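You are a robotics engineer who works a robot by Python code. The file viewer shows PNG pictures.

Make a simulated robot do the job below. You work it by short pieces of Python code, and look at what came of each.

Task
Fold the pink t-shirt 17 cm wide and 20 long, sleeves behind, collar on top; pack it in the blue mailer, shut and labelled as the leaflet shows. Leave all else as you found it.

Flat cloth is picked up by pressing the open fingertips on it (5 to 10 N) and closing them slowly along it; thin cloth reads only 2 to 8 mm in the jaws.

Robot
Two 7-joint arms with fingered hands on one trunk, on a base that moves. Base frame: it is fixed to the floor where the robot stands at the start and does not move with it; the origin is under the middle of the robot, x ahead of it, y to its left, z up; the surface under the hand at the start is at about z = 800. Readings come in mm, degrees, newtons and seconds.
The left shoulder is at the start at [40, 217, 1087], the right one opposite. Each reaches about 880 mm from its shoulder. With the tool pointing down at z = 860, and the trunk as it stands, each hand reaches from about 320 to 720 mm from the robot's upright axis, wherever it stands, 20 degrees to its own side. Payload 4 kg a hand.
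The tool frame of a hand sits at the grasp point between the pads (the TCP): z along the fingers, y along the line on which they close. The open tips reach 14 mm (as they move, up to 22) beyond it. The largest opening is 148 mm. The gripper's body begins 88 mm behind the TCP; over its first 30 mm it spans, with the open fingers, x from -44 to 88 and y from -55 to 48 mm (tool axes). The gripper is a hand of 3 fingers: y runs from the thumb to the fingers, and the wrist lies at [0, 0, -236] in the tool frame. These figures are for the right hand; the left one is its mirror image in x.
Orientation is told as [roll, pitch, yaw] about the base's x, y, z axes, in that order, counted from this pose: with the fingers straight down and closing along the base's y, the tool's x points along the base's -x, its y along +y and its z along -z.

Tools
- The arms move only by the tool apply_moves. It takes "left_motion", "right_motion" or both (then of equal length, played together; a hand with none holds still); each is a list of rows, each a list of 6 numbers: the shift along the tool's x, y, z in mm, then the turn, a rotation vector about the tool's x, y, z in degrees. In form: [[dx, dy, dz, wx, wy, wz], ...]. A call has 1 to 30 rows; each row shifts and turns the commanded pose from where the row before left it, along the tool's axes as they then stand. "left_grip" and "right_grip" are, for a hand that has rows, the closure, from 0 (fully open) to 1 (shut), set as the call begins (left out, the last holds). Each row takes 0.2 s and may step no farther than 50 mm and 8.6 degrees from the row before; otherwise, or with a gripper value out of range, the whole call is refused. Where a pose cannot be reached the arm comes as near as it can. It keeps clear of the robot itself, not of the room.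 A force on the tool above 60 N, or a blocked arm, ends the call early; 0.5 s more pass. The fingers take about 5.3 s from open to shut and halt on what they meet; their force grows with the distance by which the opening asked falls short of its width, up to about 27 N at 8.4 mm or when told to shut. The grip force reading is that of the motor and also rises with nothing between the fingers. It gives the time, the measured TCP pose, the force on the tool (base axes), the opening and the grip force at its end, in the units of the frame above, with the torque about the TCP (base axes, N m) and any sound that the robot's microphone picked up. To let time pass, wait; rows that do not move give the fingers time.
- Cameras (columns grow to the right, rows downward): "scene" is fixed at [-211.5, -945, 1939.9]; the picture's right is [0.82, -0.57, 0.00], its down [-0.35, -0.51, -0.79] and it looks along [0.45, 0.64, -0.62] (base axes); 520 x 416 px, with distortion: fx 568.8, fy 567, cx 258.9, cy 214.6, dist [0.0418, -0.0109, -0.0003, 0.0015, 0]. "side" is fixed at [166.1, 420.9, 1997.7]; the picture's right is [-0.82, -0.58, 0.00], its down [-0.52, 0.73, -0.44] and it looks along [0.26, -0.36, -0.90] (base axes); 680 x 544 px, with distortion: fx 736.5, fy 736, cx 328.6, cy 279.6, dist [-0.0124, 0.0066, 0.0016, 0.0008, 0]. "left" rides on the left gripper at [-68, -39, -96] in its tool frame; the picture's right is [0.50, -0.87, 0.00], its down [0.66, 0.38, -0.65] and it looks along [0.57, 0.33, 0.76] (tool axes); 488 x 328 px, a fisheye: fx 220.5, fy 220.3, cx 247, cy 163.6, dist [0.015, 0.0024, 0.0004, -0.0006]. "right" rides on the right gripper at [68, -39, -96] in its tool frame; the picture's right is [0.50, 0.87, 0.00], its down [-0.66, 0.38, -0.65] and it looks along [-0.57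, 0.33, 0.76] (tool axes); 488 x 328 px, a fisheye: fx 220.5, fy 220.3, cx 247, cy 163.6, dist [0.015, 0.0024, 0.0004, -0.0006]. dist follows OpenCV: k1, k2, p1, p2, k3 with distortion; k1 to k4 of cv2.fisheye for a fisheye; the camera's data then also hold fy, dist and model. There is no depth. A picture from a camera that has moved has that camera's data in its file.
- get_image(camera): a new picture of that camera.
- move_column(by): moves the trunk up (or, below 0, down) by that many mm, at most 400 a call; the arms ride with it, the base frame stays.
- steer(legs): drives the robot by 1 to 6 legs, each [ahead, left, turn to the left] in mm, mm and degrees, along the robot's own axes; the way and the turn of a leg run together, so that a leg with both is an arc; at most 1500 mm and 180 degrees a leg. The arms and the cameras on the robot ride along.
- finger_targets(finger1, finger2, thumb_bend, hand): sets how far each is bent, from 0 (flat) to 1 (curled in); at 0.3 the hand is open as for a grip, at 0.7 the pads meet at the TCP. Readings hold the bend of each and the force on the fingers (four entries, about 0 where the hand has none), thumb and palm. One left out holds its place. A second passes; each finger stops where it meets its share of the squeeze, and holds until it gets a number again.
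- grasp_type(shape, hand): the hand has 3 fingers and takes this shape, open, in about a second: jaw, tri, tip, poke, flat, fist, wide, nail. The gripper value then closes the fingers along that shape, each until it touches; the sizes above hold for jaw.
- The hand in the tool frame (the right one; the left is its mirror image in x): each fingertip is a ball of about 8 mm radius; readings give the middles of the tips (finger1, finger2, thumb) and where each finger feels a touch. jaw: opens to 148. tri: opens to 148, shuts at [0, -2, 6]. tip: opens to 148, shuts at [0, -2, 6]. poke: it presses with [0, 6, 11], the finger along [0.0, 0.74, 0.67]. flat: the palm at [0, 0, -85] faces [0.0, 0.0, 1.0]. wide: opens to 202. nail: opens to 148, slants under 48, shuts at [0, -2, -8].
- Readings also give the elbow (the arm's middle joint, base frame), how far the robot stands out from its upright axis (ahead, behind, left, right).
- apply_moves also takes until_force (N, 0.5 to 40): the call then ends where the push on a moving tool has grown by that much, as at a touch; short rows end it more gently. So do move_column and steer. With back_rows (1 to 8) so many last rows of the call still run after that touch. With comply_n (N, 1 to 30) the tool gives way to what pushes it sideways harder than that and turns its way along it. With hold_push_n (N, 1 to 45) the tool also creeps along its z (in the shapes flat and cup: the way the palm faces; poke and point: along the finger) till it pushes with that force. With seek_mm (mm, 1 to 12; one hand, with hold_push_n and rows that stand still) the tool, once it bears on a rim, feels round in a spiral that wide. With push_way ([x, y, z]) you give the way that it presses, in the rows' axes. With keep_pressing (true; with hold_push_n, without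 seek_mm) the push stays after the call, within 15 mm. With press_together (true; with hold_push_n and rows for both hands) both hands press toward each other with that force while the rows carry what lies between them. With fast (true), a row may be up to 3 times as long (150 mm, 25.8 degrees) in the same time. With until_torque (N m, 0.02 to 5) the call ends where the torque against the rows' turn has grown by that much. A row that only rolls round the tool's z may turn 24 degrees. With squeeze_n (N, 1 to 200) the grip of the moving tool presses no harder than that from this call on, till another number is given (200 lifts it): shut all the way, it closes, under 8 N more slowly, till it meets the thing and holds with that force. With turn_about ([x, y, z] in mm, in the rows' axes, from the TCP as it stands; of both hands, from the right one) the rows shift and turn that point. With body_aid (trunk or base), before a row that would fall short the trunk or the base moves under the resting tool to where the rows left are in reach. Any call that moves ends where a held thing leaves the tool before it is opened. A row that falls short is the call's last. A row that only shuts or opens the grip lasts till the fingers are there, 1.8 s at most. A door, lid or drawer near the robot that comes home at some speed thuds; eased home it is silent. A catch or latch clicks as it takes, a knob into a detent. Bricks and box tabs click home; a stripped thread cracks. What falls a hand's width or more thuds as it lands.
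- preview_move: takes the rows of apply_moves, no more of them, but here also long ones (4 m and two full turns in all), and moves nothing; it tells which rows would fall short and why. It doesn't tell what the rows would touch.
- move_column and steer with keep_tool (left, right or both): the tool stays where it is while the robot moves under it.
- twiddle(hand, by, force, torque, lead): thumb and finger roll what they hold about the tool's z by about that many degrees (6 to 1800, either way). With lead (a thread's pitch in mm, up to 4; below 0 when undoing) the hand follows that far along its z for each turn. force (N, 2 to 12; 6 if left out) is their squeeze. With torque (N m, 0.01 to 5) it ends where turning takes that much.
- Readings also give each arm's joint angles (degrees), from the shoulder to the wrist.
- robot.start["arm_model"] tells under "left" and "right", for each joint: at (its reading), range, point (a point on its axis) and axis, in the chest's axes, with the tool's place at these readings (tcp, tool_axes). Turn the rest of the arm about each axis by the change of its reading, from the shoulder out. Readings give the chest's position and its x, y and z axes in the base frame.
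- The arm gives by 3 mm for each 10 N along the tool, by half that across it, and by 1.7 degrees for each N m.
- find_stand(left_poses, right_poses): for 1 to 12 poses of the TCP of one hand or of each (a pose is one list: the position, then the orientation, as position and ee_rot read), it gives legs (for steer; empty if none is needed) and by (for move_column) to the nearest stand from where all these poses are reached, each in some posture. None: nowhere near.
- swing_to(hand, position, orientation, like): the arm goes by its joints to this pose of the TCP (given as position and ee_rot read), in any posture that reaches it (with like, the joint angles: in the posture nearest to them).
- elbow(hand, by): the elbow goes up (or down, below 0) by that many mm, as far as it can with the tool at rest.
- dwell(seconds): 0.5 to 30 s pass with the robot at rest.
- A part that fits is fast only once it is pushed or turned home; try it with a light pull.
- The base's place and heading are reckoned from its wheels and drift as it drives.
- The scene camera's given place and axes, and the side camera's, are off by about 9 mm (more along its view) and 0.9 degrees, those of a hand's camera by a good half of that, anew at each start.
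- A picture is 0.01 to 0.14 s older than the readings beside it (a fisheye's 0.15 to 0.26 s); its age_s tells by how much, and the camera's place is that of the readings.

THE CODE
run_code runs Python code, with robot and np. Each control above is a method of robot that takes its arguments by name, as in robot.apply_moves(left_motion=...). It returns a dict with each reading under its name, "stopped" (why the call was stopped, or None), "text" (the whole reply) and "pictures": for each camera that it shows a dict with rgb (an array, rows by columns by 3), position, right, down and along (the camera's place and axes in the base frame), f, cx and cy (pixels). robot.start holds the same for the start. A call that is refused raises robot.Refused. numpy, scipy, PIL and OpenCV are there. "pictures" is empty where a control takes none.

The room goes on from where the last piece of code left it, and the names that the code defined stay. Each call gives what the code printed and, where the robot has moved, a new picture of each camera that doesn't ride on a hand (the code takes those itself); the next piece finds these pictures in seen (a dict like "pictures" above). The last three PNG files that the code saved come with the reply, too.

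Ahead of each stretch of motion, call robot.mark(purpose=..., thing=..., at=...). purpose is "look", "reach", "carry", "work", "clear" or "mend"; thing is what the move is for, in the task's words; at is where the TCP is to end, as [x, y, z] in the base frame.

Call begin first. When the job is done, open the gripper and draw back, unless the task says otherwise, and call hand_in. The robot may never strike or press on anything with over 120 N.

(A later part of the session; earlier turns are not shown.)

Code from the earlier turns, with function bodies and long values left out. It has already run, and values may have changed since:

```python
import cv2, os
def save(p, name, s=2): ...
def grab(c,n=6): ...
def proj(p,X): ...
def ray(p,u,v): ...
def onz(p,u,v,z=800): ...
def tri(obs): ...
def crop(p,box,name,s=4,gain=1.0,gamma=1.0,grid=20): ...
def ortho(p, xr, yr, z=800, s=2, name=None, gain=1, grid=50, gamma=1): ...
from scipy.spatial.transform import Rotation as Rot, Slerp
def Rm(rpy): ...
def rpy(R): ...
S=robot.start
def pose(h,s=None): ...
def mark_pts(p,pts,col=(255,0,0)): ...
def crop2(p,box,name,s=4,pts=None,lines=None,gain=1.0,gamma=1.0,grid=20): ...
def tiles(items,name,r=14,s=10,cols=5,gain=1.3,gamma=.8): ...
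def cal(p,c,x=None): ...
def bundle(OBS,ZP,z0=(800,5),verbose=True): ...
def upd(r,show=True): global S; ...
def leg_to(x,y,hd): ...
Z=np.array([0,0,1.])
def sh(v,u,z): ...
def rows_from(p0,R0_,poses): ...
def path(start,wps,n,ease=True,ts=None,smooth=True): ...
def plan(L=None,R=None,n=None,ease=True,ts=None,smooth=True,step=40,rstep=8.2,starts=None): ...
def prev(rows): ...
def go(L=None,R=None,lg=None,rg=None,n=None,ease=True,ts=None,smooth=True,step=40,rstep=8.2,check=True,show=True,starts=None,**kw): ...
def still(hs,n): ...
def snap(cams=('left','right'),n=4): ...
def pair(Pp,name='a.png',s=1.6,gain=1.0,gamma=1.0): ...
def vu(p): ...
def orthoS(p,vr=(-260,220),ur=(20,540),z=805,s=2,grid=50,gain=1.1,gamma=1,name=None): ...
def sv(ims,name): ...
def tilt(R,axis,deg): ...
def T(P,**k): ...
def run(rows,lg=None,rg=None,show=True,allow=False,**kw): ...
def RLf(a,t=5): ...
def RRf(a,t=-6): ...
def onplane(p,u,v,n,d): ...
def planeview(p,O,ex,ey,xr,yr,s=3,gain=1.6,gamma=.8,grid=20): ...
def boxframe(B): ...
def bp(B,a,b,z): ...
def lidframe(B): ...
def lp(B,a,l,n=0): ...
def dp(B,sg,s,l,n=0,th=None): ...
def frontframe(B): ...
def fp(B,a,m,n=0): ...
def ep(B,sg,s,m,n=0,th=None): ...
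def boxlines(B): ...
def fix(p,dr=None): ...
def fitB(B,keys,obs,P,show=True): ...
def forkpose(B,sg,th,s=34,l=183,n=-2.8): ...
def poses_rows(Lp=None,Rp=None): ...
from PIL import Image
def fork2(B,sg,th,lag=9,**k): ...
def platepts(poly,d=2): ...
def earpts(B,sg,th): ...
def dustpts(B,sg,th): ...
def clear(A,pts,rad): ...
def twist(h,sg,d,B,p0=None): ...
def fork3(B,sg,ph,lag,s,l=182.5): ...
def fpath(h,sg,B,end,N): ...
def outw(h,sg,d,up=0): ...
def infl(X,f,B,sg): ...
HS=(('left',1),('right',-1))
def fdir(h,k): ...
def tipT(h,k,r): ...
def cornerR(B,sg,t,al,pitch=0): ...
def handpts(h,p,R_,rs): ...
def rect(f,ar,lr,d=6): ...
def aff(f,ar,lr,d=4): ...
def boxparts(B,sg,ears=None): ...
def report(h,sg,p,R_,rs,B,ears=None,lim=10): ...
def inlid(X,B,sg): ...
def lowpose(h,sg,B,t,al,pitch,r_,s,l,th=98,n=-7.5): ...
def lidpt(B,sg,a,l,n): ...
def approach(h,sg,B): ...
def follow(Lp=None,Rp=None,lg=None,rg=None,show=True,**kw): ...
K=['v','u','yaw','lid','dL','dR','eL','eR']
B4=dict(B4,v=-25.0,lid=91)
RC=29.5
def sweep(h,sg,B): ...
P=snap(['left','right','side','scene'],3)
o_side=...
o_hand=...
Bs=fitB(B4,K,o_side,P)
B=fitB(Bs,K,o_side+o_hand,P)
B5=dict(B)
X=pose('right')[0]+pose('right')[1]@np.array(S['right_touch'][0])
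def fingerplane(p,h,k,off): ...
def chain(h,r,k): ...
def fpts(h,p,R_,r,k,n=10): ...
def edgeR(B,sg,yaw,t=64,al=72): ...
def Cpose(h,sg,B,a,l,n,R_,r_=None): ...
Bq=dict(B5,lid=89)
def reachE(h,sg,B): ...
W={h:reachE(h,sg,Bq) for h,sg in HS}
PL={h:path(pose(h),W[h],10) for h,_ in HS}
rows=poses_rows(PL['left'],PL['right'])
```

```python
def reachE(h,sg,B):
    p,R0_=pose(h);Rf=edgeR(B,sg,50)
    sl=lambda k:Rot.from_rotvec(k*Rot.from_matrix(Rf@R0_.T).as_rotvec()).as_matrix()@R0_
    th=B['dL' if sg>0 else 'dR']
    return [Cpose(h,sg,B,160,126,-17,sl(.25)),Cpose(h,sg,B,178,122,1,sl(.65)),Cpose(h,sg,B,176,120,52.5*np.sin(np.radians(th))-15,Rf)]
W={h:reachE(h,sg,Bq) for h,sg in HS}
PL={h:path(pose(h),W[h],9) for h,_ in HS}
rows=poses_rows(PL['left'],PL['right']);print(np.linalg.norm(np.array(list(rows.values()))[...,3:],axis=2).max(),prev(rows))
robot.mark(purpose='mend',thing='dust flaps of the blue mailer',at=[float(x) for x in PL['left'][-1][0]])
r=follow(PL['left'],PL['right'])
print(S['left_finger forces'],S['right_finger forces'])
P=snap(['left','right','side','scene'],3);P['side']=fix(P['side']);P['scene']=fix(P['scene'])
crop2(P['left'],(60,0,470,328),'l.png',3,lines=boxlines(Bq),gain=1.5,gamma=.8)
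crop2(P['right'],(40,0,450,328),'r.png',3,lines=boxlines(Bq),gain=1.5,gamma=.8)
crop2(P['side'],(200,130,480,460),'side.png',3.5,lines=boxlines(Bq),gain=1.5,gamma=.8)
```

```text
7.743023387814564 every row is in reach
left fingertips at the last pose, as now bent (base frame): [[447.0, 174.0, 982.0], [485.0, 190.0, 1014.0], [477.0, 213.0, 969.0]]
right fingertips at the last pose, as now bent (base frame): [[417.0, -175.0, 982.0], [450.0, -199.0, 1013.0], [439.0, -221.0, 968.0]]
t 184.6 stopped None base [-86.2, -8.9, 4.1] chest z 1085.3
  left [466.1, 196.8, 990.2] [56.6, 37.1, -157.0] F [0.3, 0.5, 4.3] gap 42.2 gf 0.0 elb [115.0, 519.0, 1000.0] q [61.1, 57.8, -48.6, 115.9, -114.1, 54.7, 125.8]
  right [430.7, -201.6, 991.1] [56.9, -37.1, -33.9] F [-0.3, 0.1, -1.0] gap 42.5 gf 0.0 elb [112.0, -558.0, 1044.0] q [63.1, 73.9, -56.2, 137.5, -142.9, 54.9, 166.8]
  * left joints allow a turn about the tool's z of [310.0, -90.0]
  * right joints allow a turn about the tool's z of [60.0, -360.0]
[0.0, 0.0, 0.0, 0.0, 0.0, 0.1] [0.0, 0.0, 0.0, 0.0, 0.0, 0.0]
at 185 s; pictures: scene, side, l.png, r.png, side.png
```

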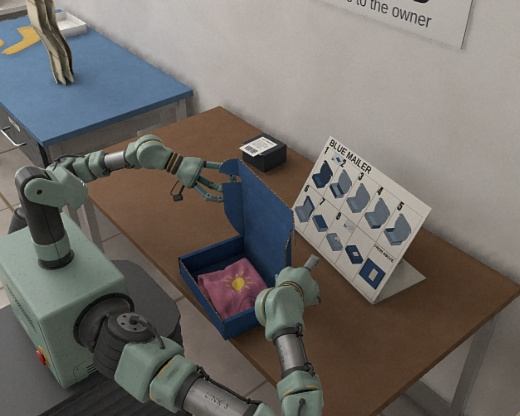

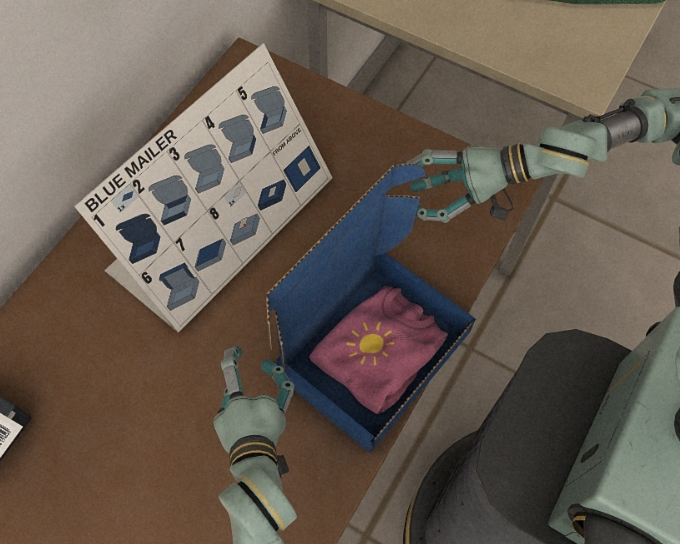

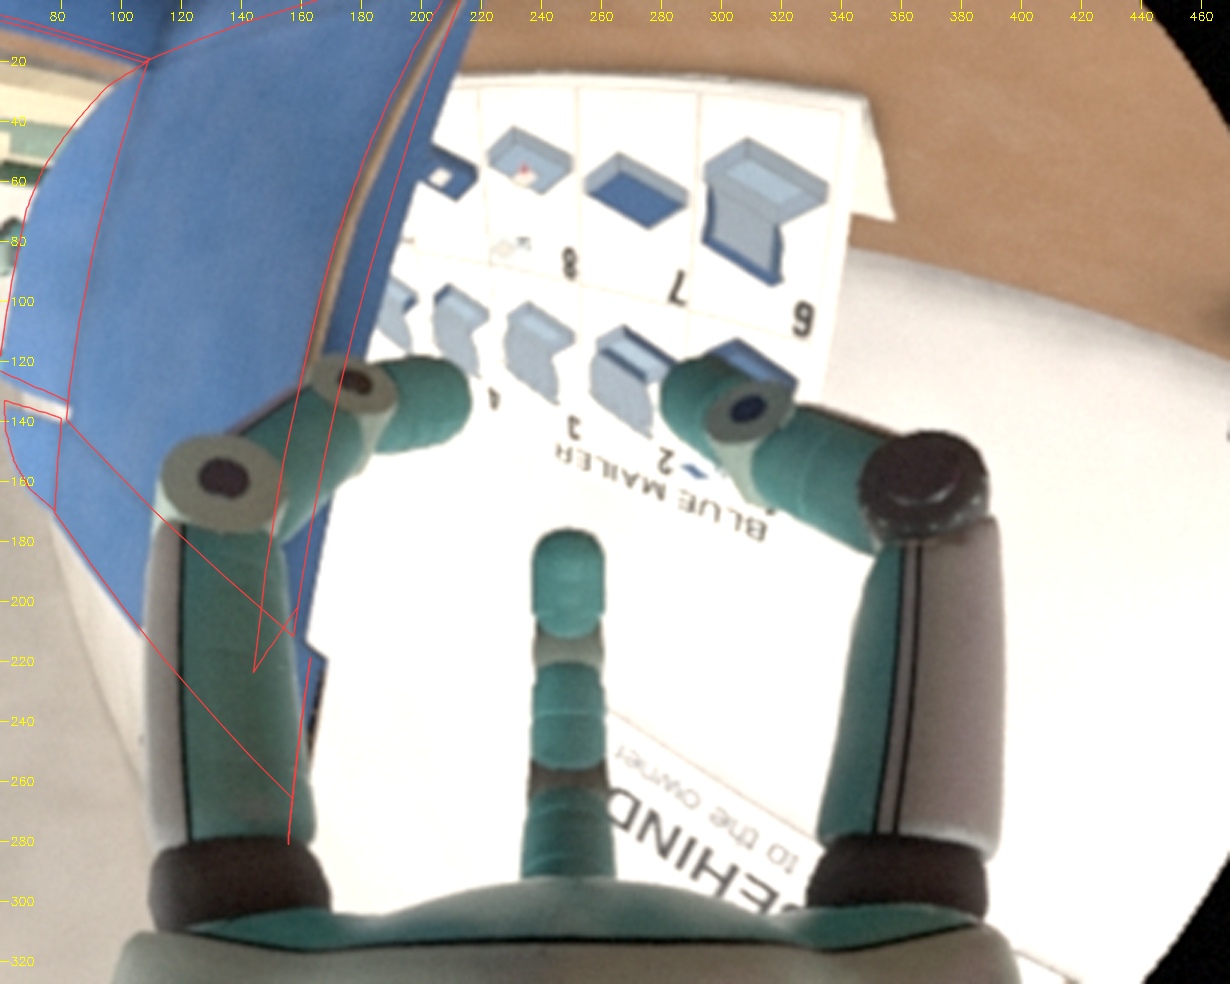

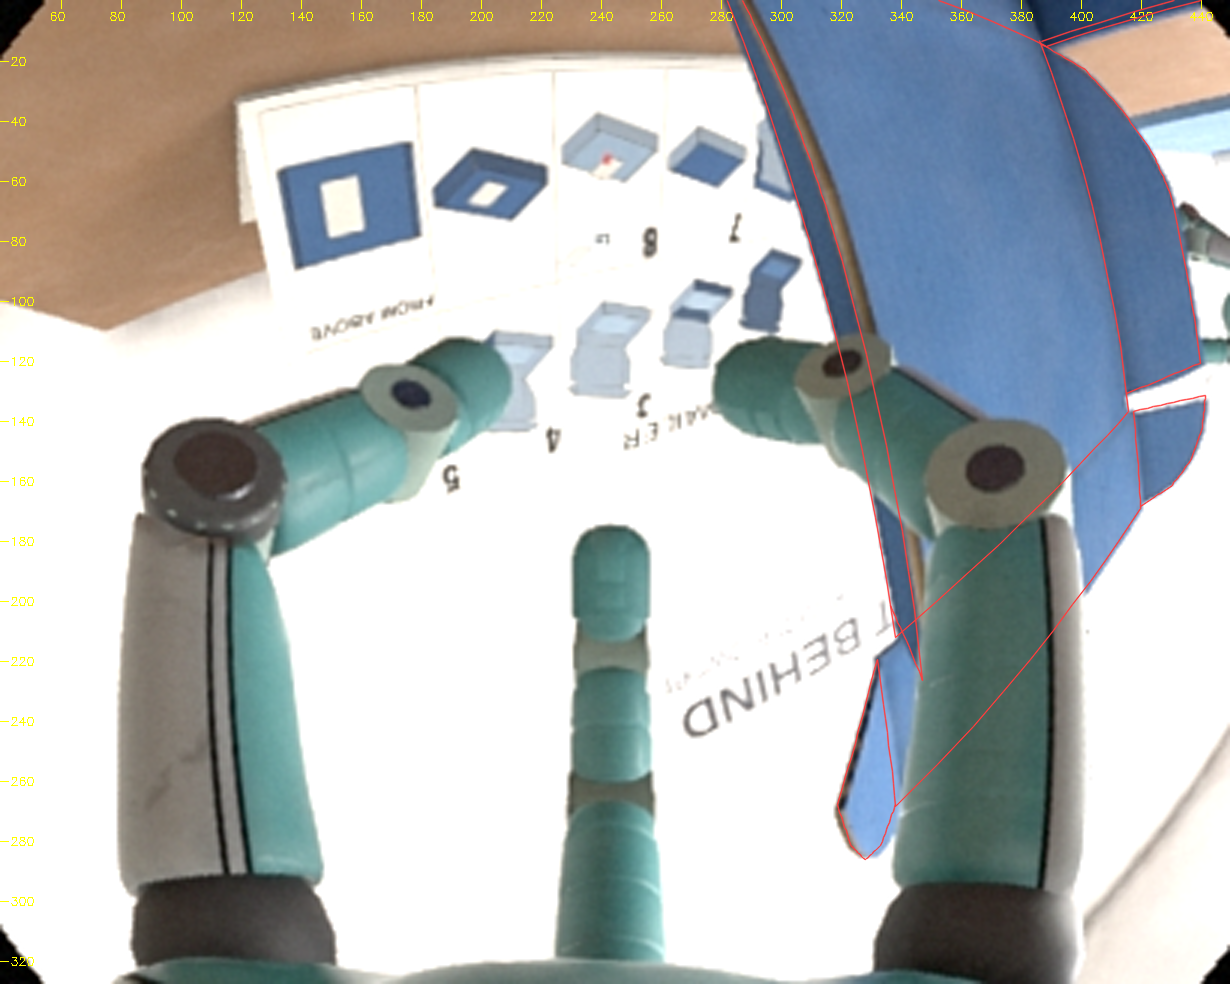

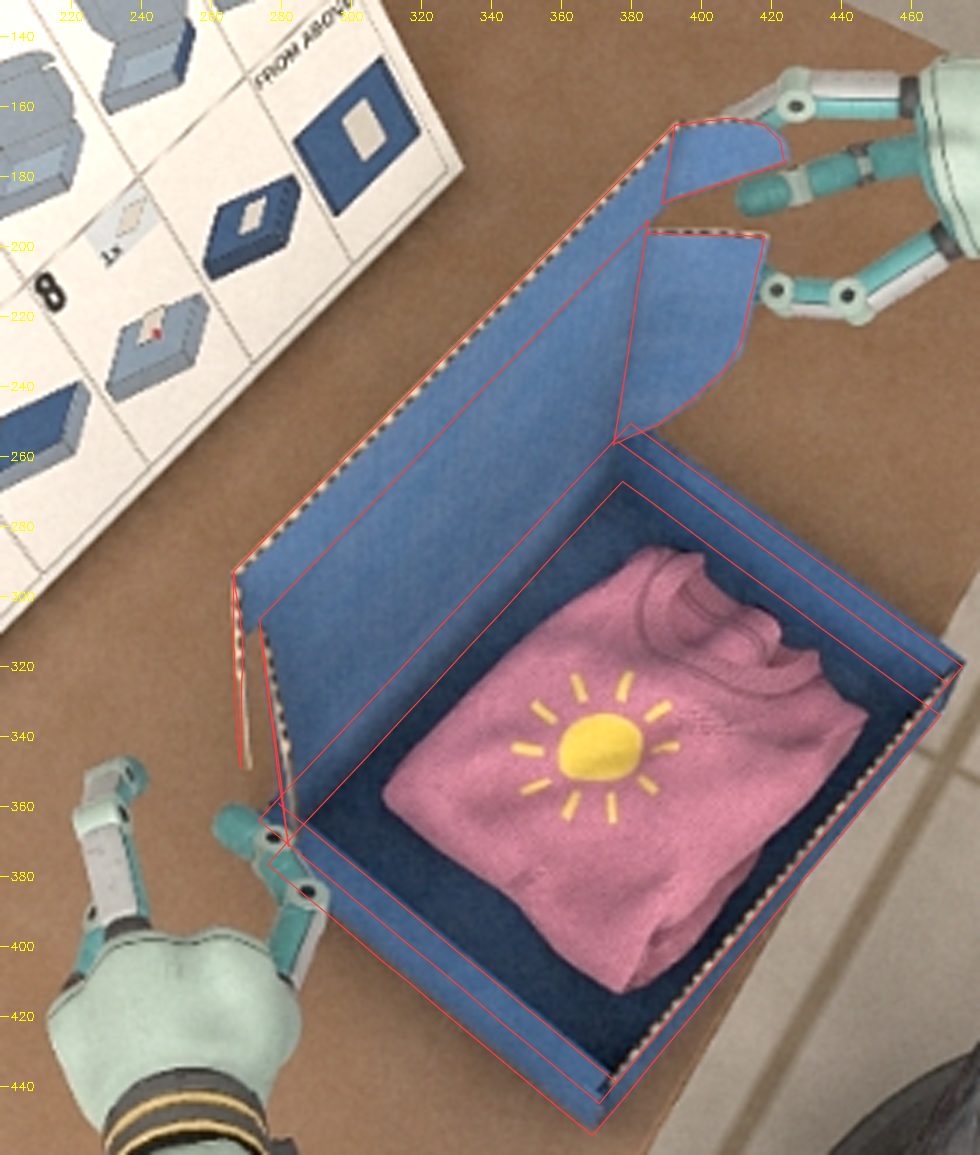

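```python
B6=dict(Bq,u=Bq['u']+0.8,lid=89.2)
def shifted(B,back,dyaw=0,du=0,**k):
    O,ea,eb=boxframe(B);q=vu(O-back*eb+du*ea);return dict(B,v=float(q[0]),u=float(q[1]),yaw=B['yaw']+dyaw,**k)
AN=[(171,None,0),(165,26,0),(158,30.5,1),(150,34,6),(141,36.5,14),(132,37,23),(127,37,29),(125,37,32)]
PL={}
for h,sg in HS:
    n0=52.5*np.sin(np.radians(B6['dL' if sg>0 else 'dR']))-15
    PL[h]=[Cpose(h,sg,shifted(B6,bk),a,120,n0 if n is None else n,edgeR(B6,sg,50)) for a,n,bk in AN]
print(prev(poses_rows(PL['left'],PL['right'])))
robot.mark(purpose='work',thing='dust flaps of the blue mailer',at=[float(x) for x in PL['left'][-1][0]])
r=follow(PL['left'],PL['right'],until_force=14)
print(S['left_finger forces'],S['right_finger forces'],S['left_fingertips'],S['right_fingertips'])
P=snap(['left','right','side','scene'],3);P['side']=fix(P['side']);P['scene']=fix(P['scene'])
B=shifted(B6,32,dL=98,dR=98)
crop2(P['left'],(60,0,470,328),'l.png',3,lines=boxlines(B),gain=1.5,gamma=.8)
crop2(P['right'],(40,0,450,328),'r.png',3,lines=boxlines(B),gain=1.5,gamma=.8)
crop2(P['side'],(200,130,480,460),'side.png',3.5,lines=boxlines(B),gain=1.5,gamma=.8)
```

```text
every row is in reach
left fingertips at the last pose, as now bent (base frame): [[462.0, 122.0, 983.0], [500.0, 138.0, 1014.0], [492.0, 161.0, 969.0]]
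right fingertips at the last pose, as now bent (base frame): [[439.0, -126.0, 982.0], [473.0, -149.0, 1013.0], [461.0, -171.0, 968.0]]
t 187.8 stopped None base [-86.2, -8.9, 4.1] chest z 1085.3
  left [480.8, 145.0, 990.4] [56.5, 37.0, -157.2] F [-0.1, 3.6, 3.9] gap 41.4 gf 0.0 elb [156.0, 489.0, 991.0] q [63.8, 49.9, -51.3, 116.0, -124.6, 58.5, 133.5]
  right [453.6, -153.0, 989.9] [56.7, -37.0, -34.0] F [-0.6, -3.0, -1.4] gap 41.4 gf 0.0 elb [174.0, -509.0, 984.0] q [55.3, 58.2, -43.2, 135.5, -151.8, 73.5, 158.2]
  * left_touch [[-27.8, 20.6, 10.9], None, None]
  * right_touch [[26.5, 19.4, 10.1], None, None]
  * left joints allow a turn about the tool's z of [360.0, -80.0]
  * right joints allow a turn about the tool's z of [50.0, -360.0]
[3.0, 0.0, 0.1, 0.0, 0.1, 0.1] [3.1, 0.0, 0.0, 0.0, 0.0, 0.1] [[-24.8, 13.8, 6.5], [26.7, 14.5, 5.5], [-0.1, -28.6, 5.9]] [[24.0, 12.7, 6.3], [-25.8, 15.1, 6.3], [0.2, -29.9, 6.6]]
at 188 s; pictures: scene, side, l.png, r.png, side.png
```

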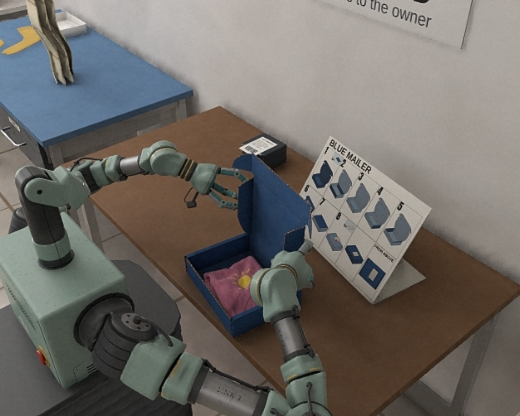

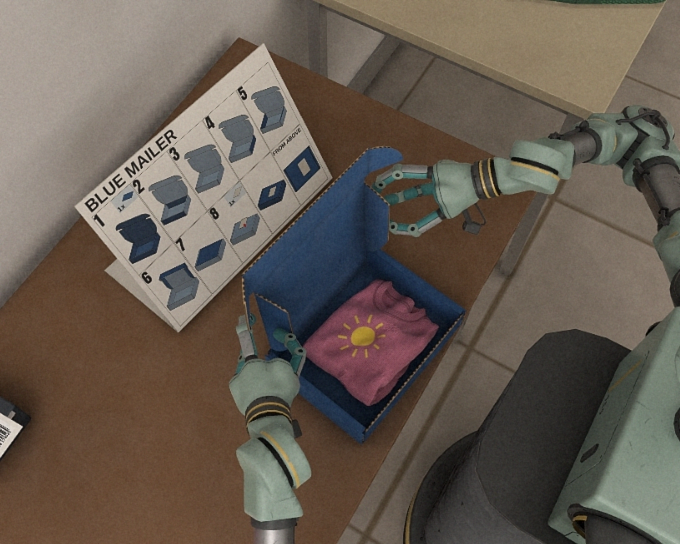

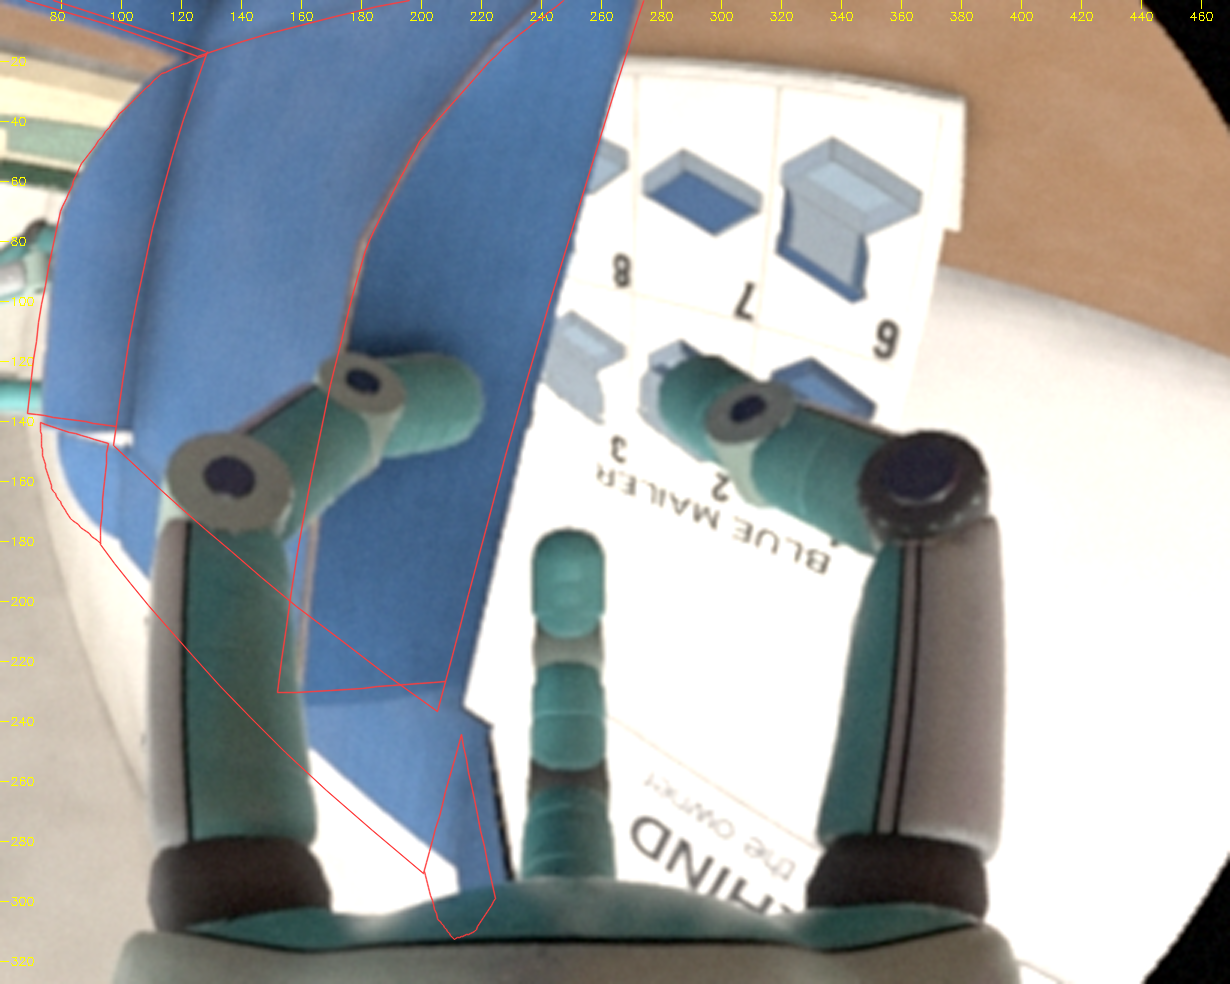

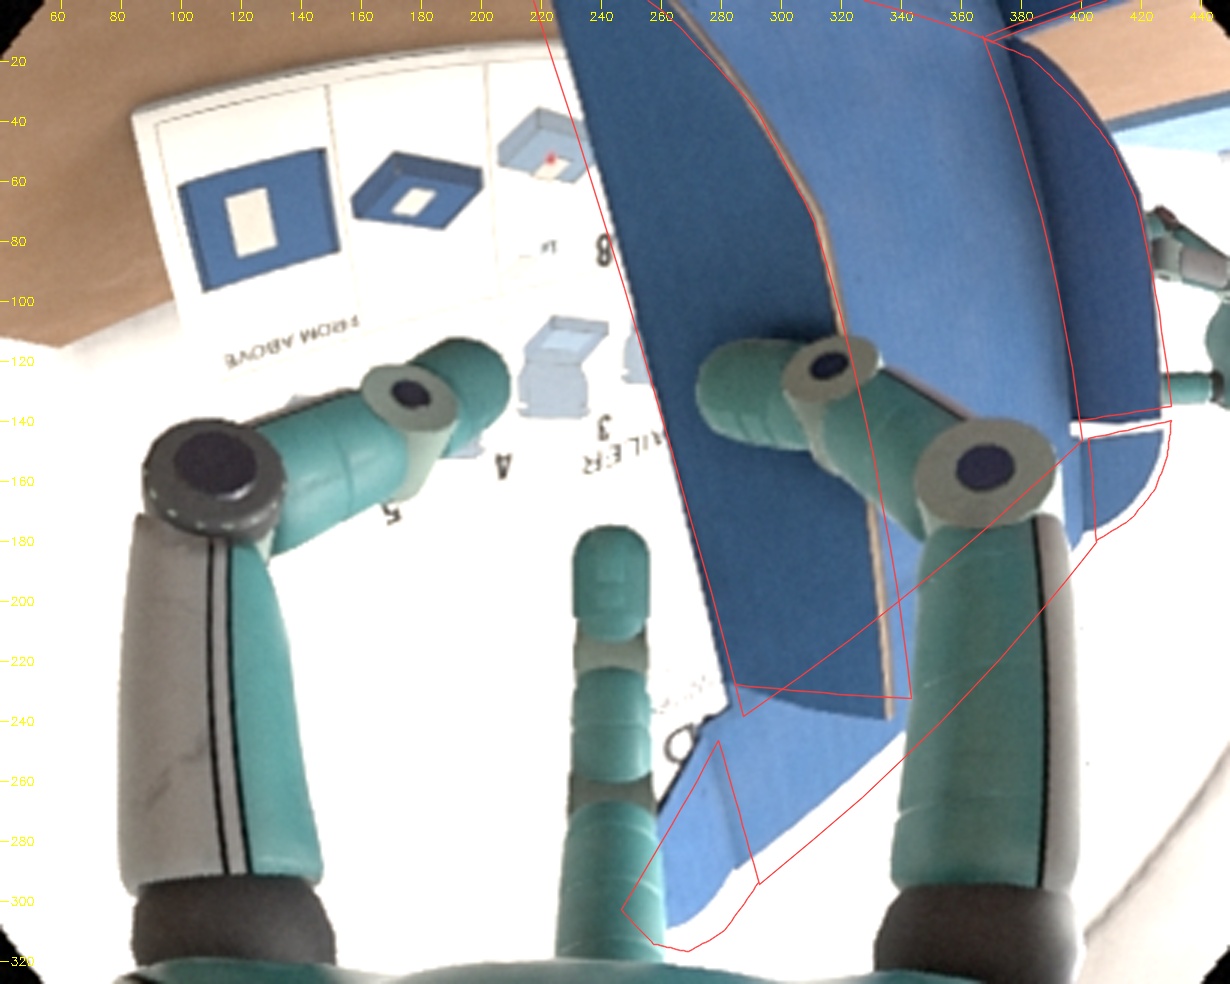

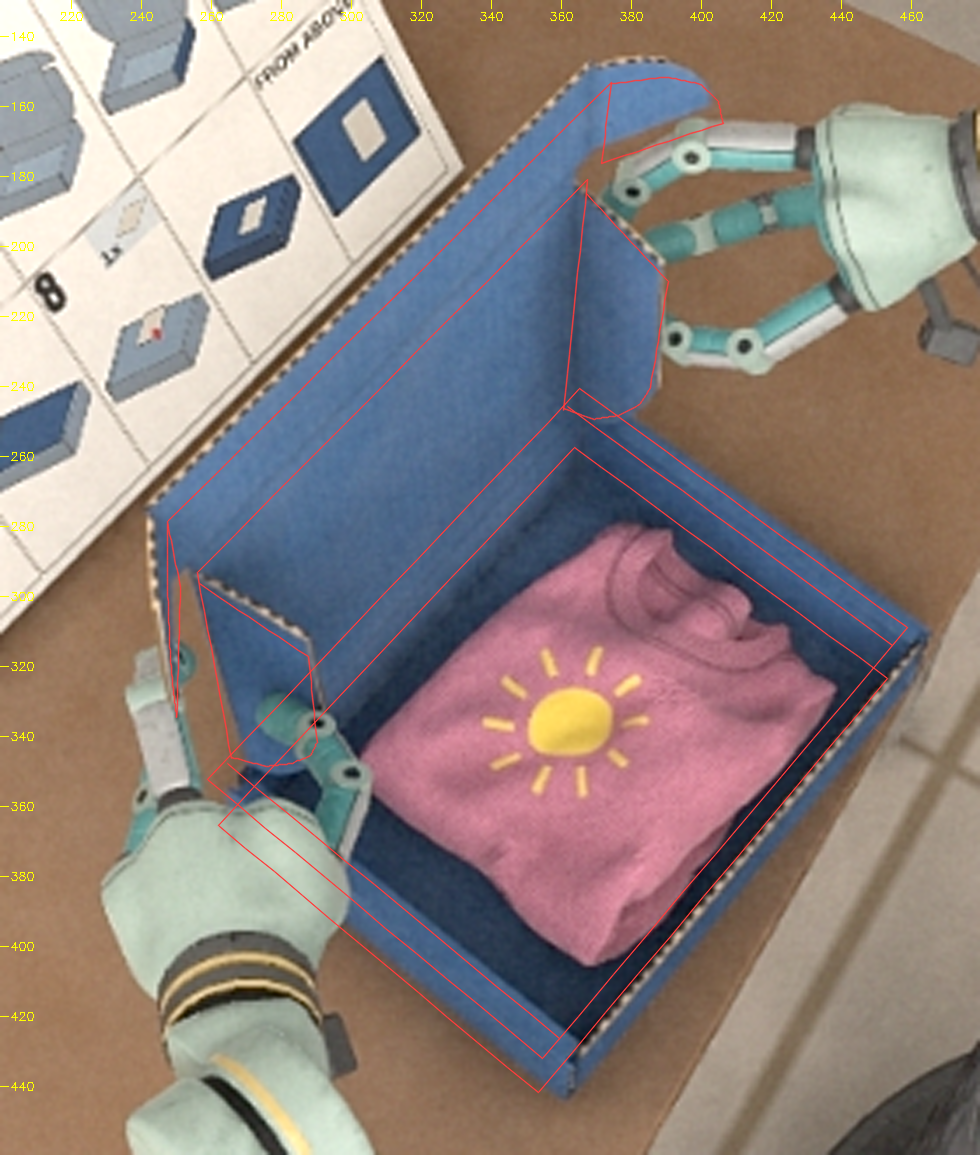

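```python
o_side=[('side',lambda b:bp(b,138,b['D'],0),(362.3,443.7)),('side',lambda b:bp(b,-138,b['D'],b['H']),(465.4,310.9)),
('side',lambda b:fp(b,132.5,61),(242,275.7)),('side',lambda b:fp(b,-132.5,61),(367.7,148.3)),('side',lambda b:ep(b,-1,56.5,4.5),(403.1,159.1)),
('side',lambda b:dp(b,-1,52.5,189.5),(388.9,204.3)),('side',lambda b:dp(b,1,52.5,189.5),(287.4,311.4)),('side',lambda b:dp(b,1,0,197.5),(256.9,294))]
o_hand=[('left',lambda b:fp(b,132.5,2),(223.5,241.5)),('left',lambda b:dp(b,-1,52.5,189.5),(76,138)),('right',lambda b:dp(b,-1,52.5,189.5),(336,239)),('right',lambda b:fp(b,-132.5,2),(275,239)),('right',lambda b:dp(b,1,52.5,189.5),(427,139)),('right',lambda b:ep(b,1,56.5,4.5),(427,143))]
B=fitB(B,K,o_side+o_hand,P);B7=dict(B)
for h,sg in HS: print(h,[infl(pose(h)[0]+pose(h)[1]@np.array(t),dp,B,sg).tolist() for t in S[h+'_fingertips']],inlid(pose(h)[0]+pose(h)[1]@tipT(h,0,RC),B,sg))
# plan: draw back and turn the hands
BT=dict(B7,v=8.,u=-308.,yaw=-1.5,lid=90.)
def mixB(A,Bb,k): return {q:A[q]+(Bb[q]-A[q])*k for q in A}
def home(h,sg,N=10):
    a0,l0,n0=inlid(pose(h)[0]+pose(h)[1]@tipT(h,0,RC),B7,sg);out=[]
    for i in range(1,N+1):
        k=i/N;ke=.45*k+.55*(.5-.5*np.cos(np.pi*k));Bk=mixB(B7,BT,ke)
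        out.append((Bk,Cpose(h,sg,Bk,a0+(124.5-a0)*k,l0,n0-6.5*ke,edgeR(Bk,sg,50*(1-ke)))))
    return out
HP={h:home(h,sg) for h,sg in HS}
for h,sg in HS:
    for Bk,(p,R_) in HP[h]: print(h,[inlid(p+R_@tipT(h,k,RC),Bk,sg).tolist() for k in range(3)],report(h,sg,p,R_,RC,Bk,None,10))
print(prev(poses_rows([q[1] for q in HP['left']],[q[1] for q in HP['right']])))
```

```text
{'v': np.float64(-37.0), 'u': np.float64(-334.2), 'yaw': np.float64(-8.8), 'lid': np.float64(94.5), 'dL': np.float64(103.4), 'dR': np.float64(95.1), 'eL': np.float64(43.5), 'eR': np.float64(28.2)} res [[-1.6, 2.9], [-0.8, 1.2], [-1.1, -1.1], [-1.6, 0.4], [-2.2, 1.3], [-0.5, 0.7], [-0.2, 0.2], [-3.1, 1.1], [-5.3, 0.8], [-3.9, 1.8], [-2.0, -1.8], [-1.6, 2.7], [-0.7, -0.1], [0.7, -1.5]]
left [[31.4, 116.8, -10.7], [-5.2, 151.4, -21.5], [-3.3, 105.7, -43.5]] [125. 117.  34.]
right [[34.0, 116.0, -8.1], [0.8, 150.2, -23.0], [5.4, 103.7, -45.7]] [126. 116.  36.]
left [[125.0, 117.0, 34.0], [143.0, 150.0, -1.0], [165.0, 105.0, 5.0]] f0-dust 1
left [[125.0, 117.0, 33.0], [140.0, 150.0, -3.0], [163.0, 105.0, 1.0]] f1-lid 8, f0-dust 1, f1-dust 8
left [[125.0, 117.0, 32.0], [136.0, 150.0, -5.0], [160.0, 105.0, -3.0]] f1-lid 5, f0-dust 0, f1-dust 6
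left [[125.0, 117.0, 32.0], [132.0, 150.0, -7.0], [156.0, 105.0, -7.0]] f1-lid 2, f0-dust 0, f1-dust 3
left [[125.0, 117.0, 31.0], [127.0, 149.0, -9.0], [152.0, 104.0, -11.0]] f1-lid 1, f0-dust 0, f1-dust 1
left [[125.0, 117.0, 30.0], [123.0, 149.0, -10.0], [147.0, 104.0, -14.0]] f1-lid 1, f0-dust -0, f1-dust 1
left [[125.0, 117.0, 29.0], [118.0, 149.0, -11.0], [142.0, 104.0, -17.0]] f1-lid 2, f0-dust -1, f1-dust 2
left [[125.0, 117.0, 28.0], [114.0, 148.0, -11.0], [137.0, 103.0, -19.0]] f1-lid 2, f0-dust -1, f1-dust 3
left [[125.0, 117.0, 28.0], [112.0, 148.0, -11.0], [134.0, 103.0, -20.0]] f1-lid 2, f0-dust -1, f1-dust 5
left [[125.0, 117.0, 28.0], [110.0, 148.0, -10.0], [131.0, 103.0, -21.0]] f1-lid 2, f0-dust -1, f1-dust 6
right [[126.0, 116.0, 36.0], [143.0, 149.0, 1.0], [166.0, 104.0, 7.0]] f0-dust -3
right [[126.0, 116.0, 35.0], [141.0, 149.0, -1.0], [164.0, 104.0, 3.0]] f1-lid 9, f0-dust -3, f1-dust 9, f1-ear 10
right [[126.0, 116.0, 34.0], [137.0, 149.0, -3.0], [161.0, 104.0, -1.0]] f1-lid 5, f0-dust -3, f1-dust 5, f1-ear 9
right [[125.0, 116.0, 34.0], [132.0, 149.0, -5.0], [157.0, 104.0, -5.0]] f1-lid 2, f0-dust -3, f1-dust 2, f1-ear 8
right [[125.0, 116.0, 33.0], [128.0, 148.0, -7.0], [152.0, 103.0, -9.0]] f1-lid -1, f0-dust -4, f1-dust -0
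right [[125.0, 116.0, 32.0], [123.0, 148.0, -8.0], [147.0, 103.0, -12.0]] f1-lid -1, f0-dust -4, f1-dust -1
right [[125.0, 116.0, 31.0], [118.0, 148.0, -9.0], [142.0, 103.0, -15.0]] f1-lid -0, f0-dust -4, f1-dust 0, palm-ear 9
right [[125.0, 116.0, 30.0], [115.0, 147.0, -9.0], [138.0, 102.0, -17.0]] f1-lid -0, f0-dust -4, f1-dust 1, palm-ear 10
right [[125.0, 116.0, 30.0], [112.0, 147.0, -9.0], [134.0, 102.0, -18.0]] f1-lid -0, f0-dust -4, f1-dust 3
right [[124.0, 116.0, 29.0], [110.0, 147.0, -8.0], [131.0, 102.0, -19.0]] f1-lid -0, f0-dust -5, f1-dust 4
every row is in reach
left fingertips at the last pose, as now bent (base frame): [[487.0, 148.0, 980.0], [525.0, 134.0, 1012.0], [534.0, 156.0, 967.0]]
right fingertips at the last pose, as now bent (base frame): [[497.0, -100.0, 979.0], [533.0, -83.0, 1010.0], [545.0, -105.0, 965.0]]
at 188 s; pictures: scene, side
```

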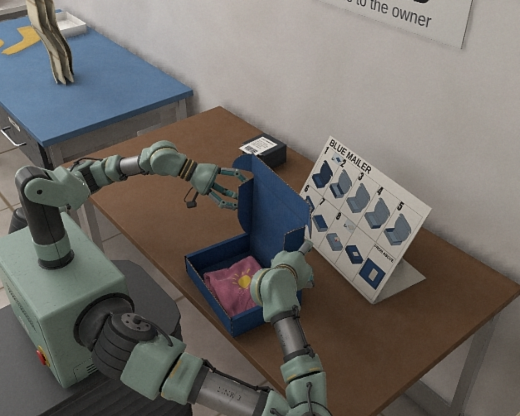

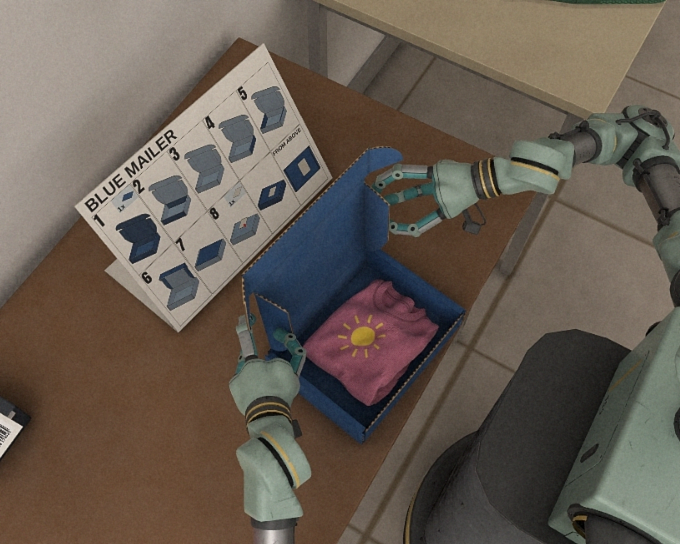

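```python
def home(h,sg,N=10):
    a0,l0,n0=inlid(pose(h)[0]+pose(h)[1]@tipT(h,0,29.5),B7,sg);out=[]
    for i in range(1,N+1):
        k=i/N;ke=.45*k+.55*(.5-.5*np.cos(np.pi*k));Bk=mixB(B7,BT,ke)
        out.append((Bk,Cpose(h,sg,Bk,a0+(124.5-a0)*k,l0,n0-6.5*ke,edgeR(Bk,sg,50*(1-ke)),33)))
    return out
HP={h:home(h,sg) for h,sg in HS};RC=33
for h,sg in HS:
    print(h,[report(h,sg,p,R_,RC,Bk,None,5) for Bk,(p,R_) in HP[h]])
PL={h:[q[1] for q in HP[h]] for h in HP}
robot.mark(purpose='mend',thing='blue mailer, back from the table edge',at=[float(x) for x in PL['left'][-1][0]])
r=follow(PL['left'],PL['right'],0.662,0.662)
print(S['left_finger forces'],S['right_finger forces'],S['left_fingertips'],S['right_fingertips'])
P=snap(['left','right','side','scene'],3);P['side']=fix(P['side']);P['scene']=fix(P['scene'])
B=BT
crop2(P['left'],(60,0,470,328),'l.png',3,lines=boxlines(B),gain=1.5,gamma=.8)
crop2(P['right'],(40,0,450,328),'r.png',3,lines=boxlines(B),gain=1.5,gamma=.8)
crop2(P['side'],(190,120,470,450),'side.png',3.5,lines=boxlines(B),gain=1.5,gamma=.8)
```

```text
left ['f0-dust 1', 'f0-dust 1', 'f0-dust 0', 'f0-dust 0', 'f0-dust 0', 'f0-dust -0', 'f0-dust -1', 'f0-dust -1', 'f0-dust -1', 'f0-dust -1']
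right ['f0-dust -3', 'f0-dust -3', 'f0-dust -3', 'f0-dust -3', 'f1-lid 4, f0-dust -4, f1-dust 4', 'f1-lid 4, f0-dust -4, f1-dust 4', 'f1-lid 4, f0-dust -4, f1-dust 5', 'f1-lid 5, f0-dust -4', 'f1-lid 4, f0-dust -4', 'f1-lid 4, f0-dust -5']
t 190.5 stopped None base [-86.2, -8.9, 4.1] chest z 1085.3
  left [518.5, 152.8, 989.1] [56.6, 37.0, 161.4] F [1.2, 5.8, 2.4] gap 50.0 gf 0.1 elb [235.0, 417.0, 1031.0] q [77.0, 34.7, -57.8, 62.0, -81.7, 95.5, 42.4]
  right [528.5, -101.9, 987.7] [56.8, -37.1, 24.4] F [0.5, -1.9, -2.4] gap 48.5 gf 0.0 elb [280.0, -405.0, 1019.0] q [74.0, 37.5, -53.9, 66.9, -83.4, 94.0, 46.1]
  * left_touch [[-27.2, 20.3, 15.0], None, None]
  * right_touch [[26.8, 20.2, 15.1], None, None]
  * left joints allow a turn about the tool's z of [210.0, -130.0]
  * right joints allow a turn about the tool's z of [130.0, -210.0]
[2.8, 0.0, 0.0, 0.0, 0.0, 0.0] [2.6, 0.1, 0.1, 0.1, 0.1, 0.0] [[-30.0, 15.9, 5.7], [28.3, 17.4, 6.4], [0.0, -32.5, 5.8]] [[29.9, 15.7, 5.6], [-28.3, 15.8, 6.3], [-0.2, -33.3, 5.9]]
at 191 s; pictures: scene, side, l.png, r.png, side.png
```

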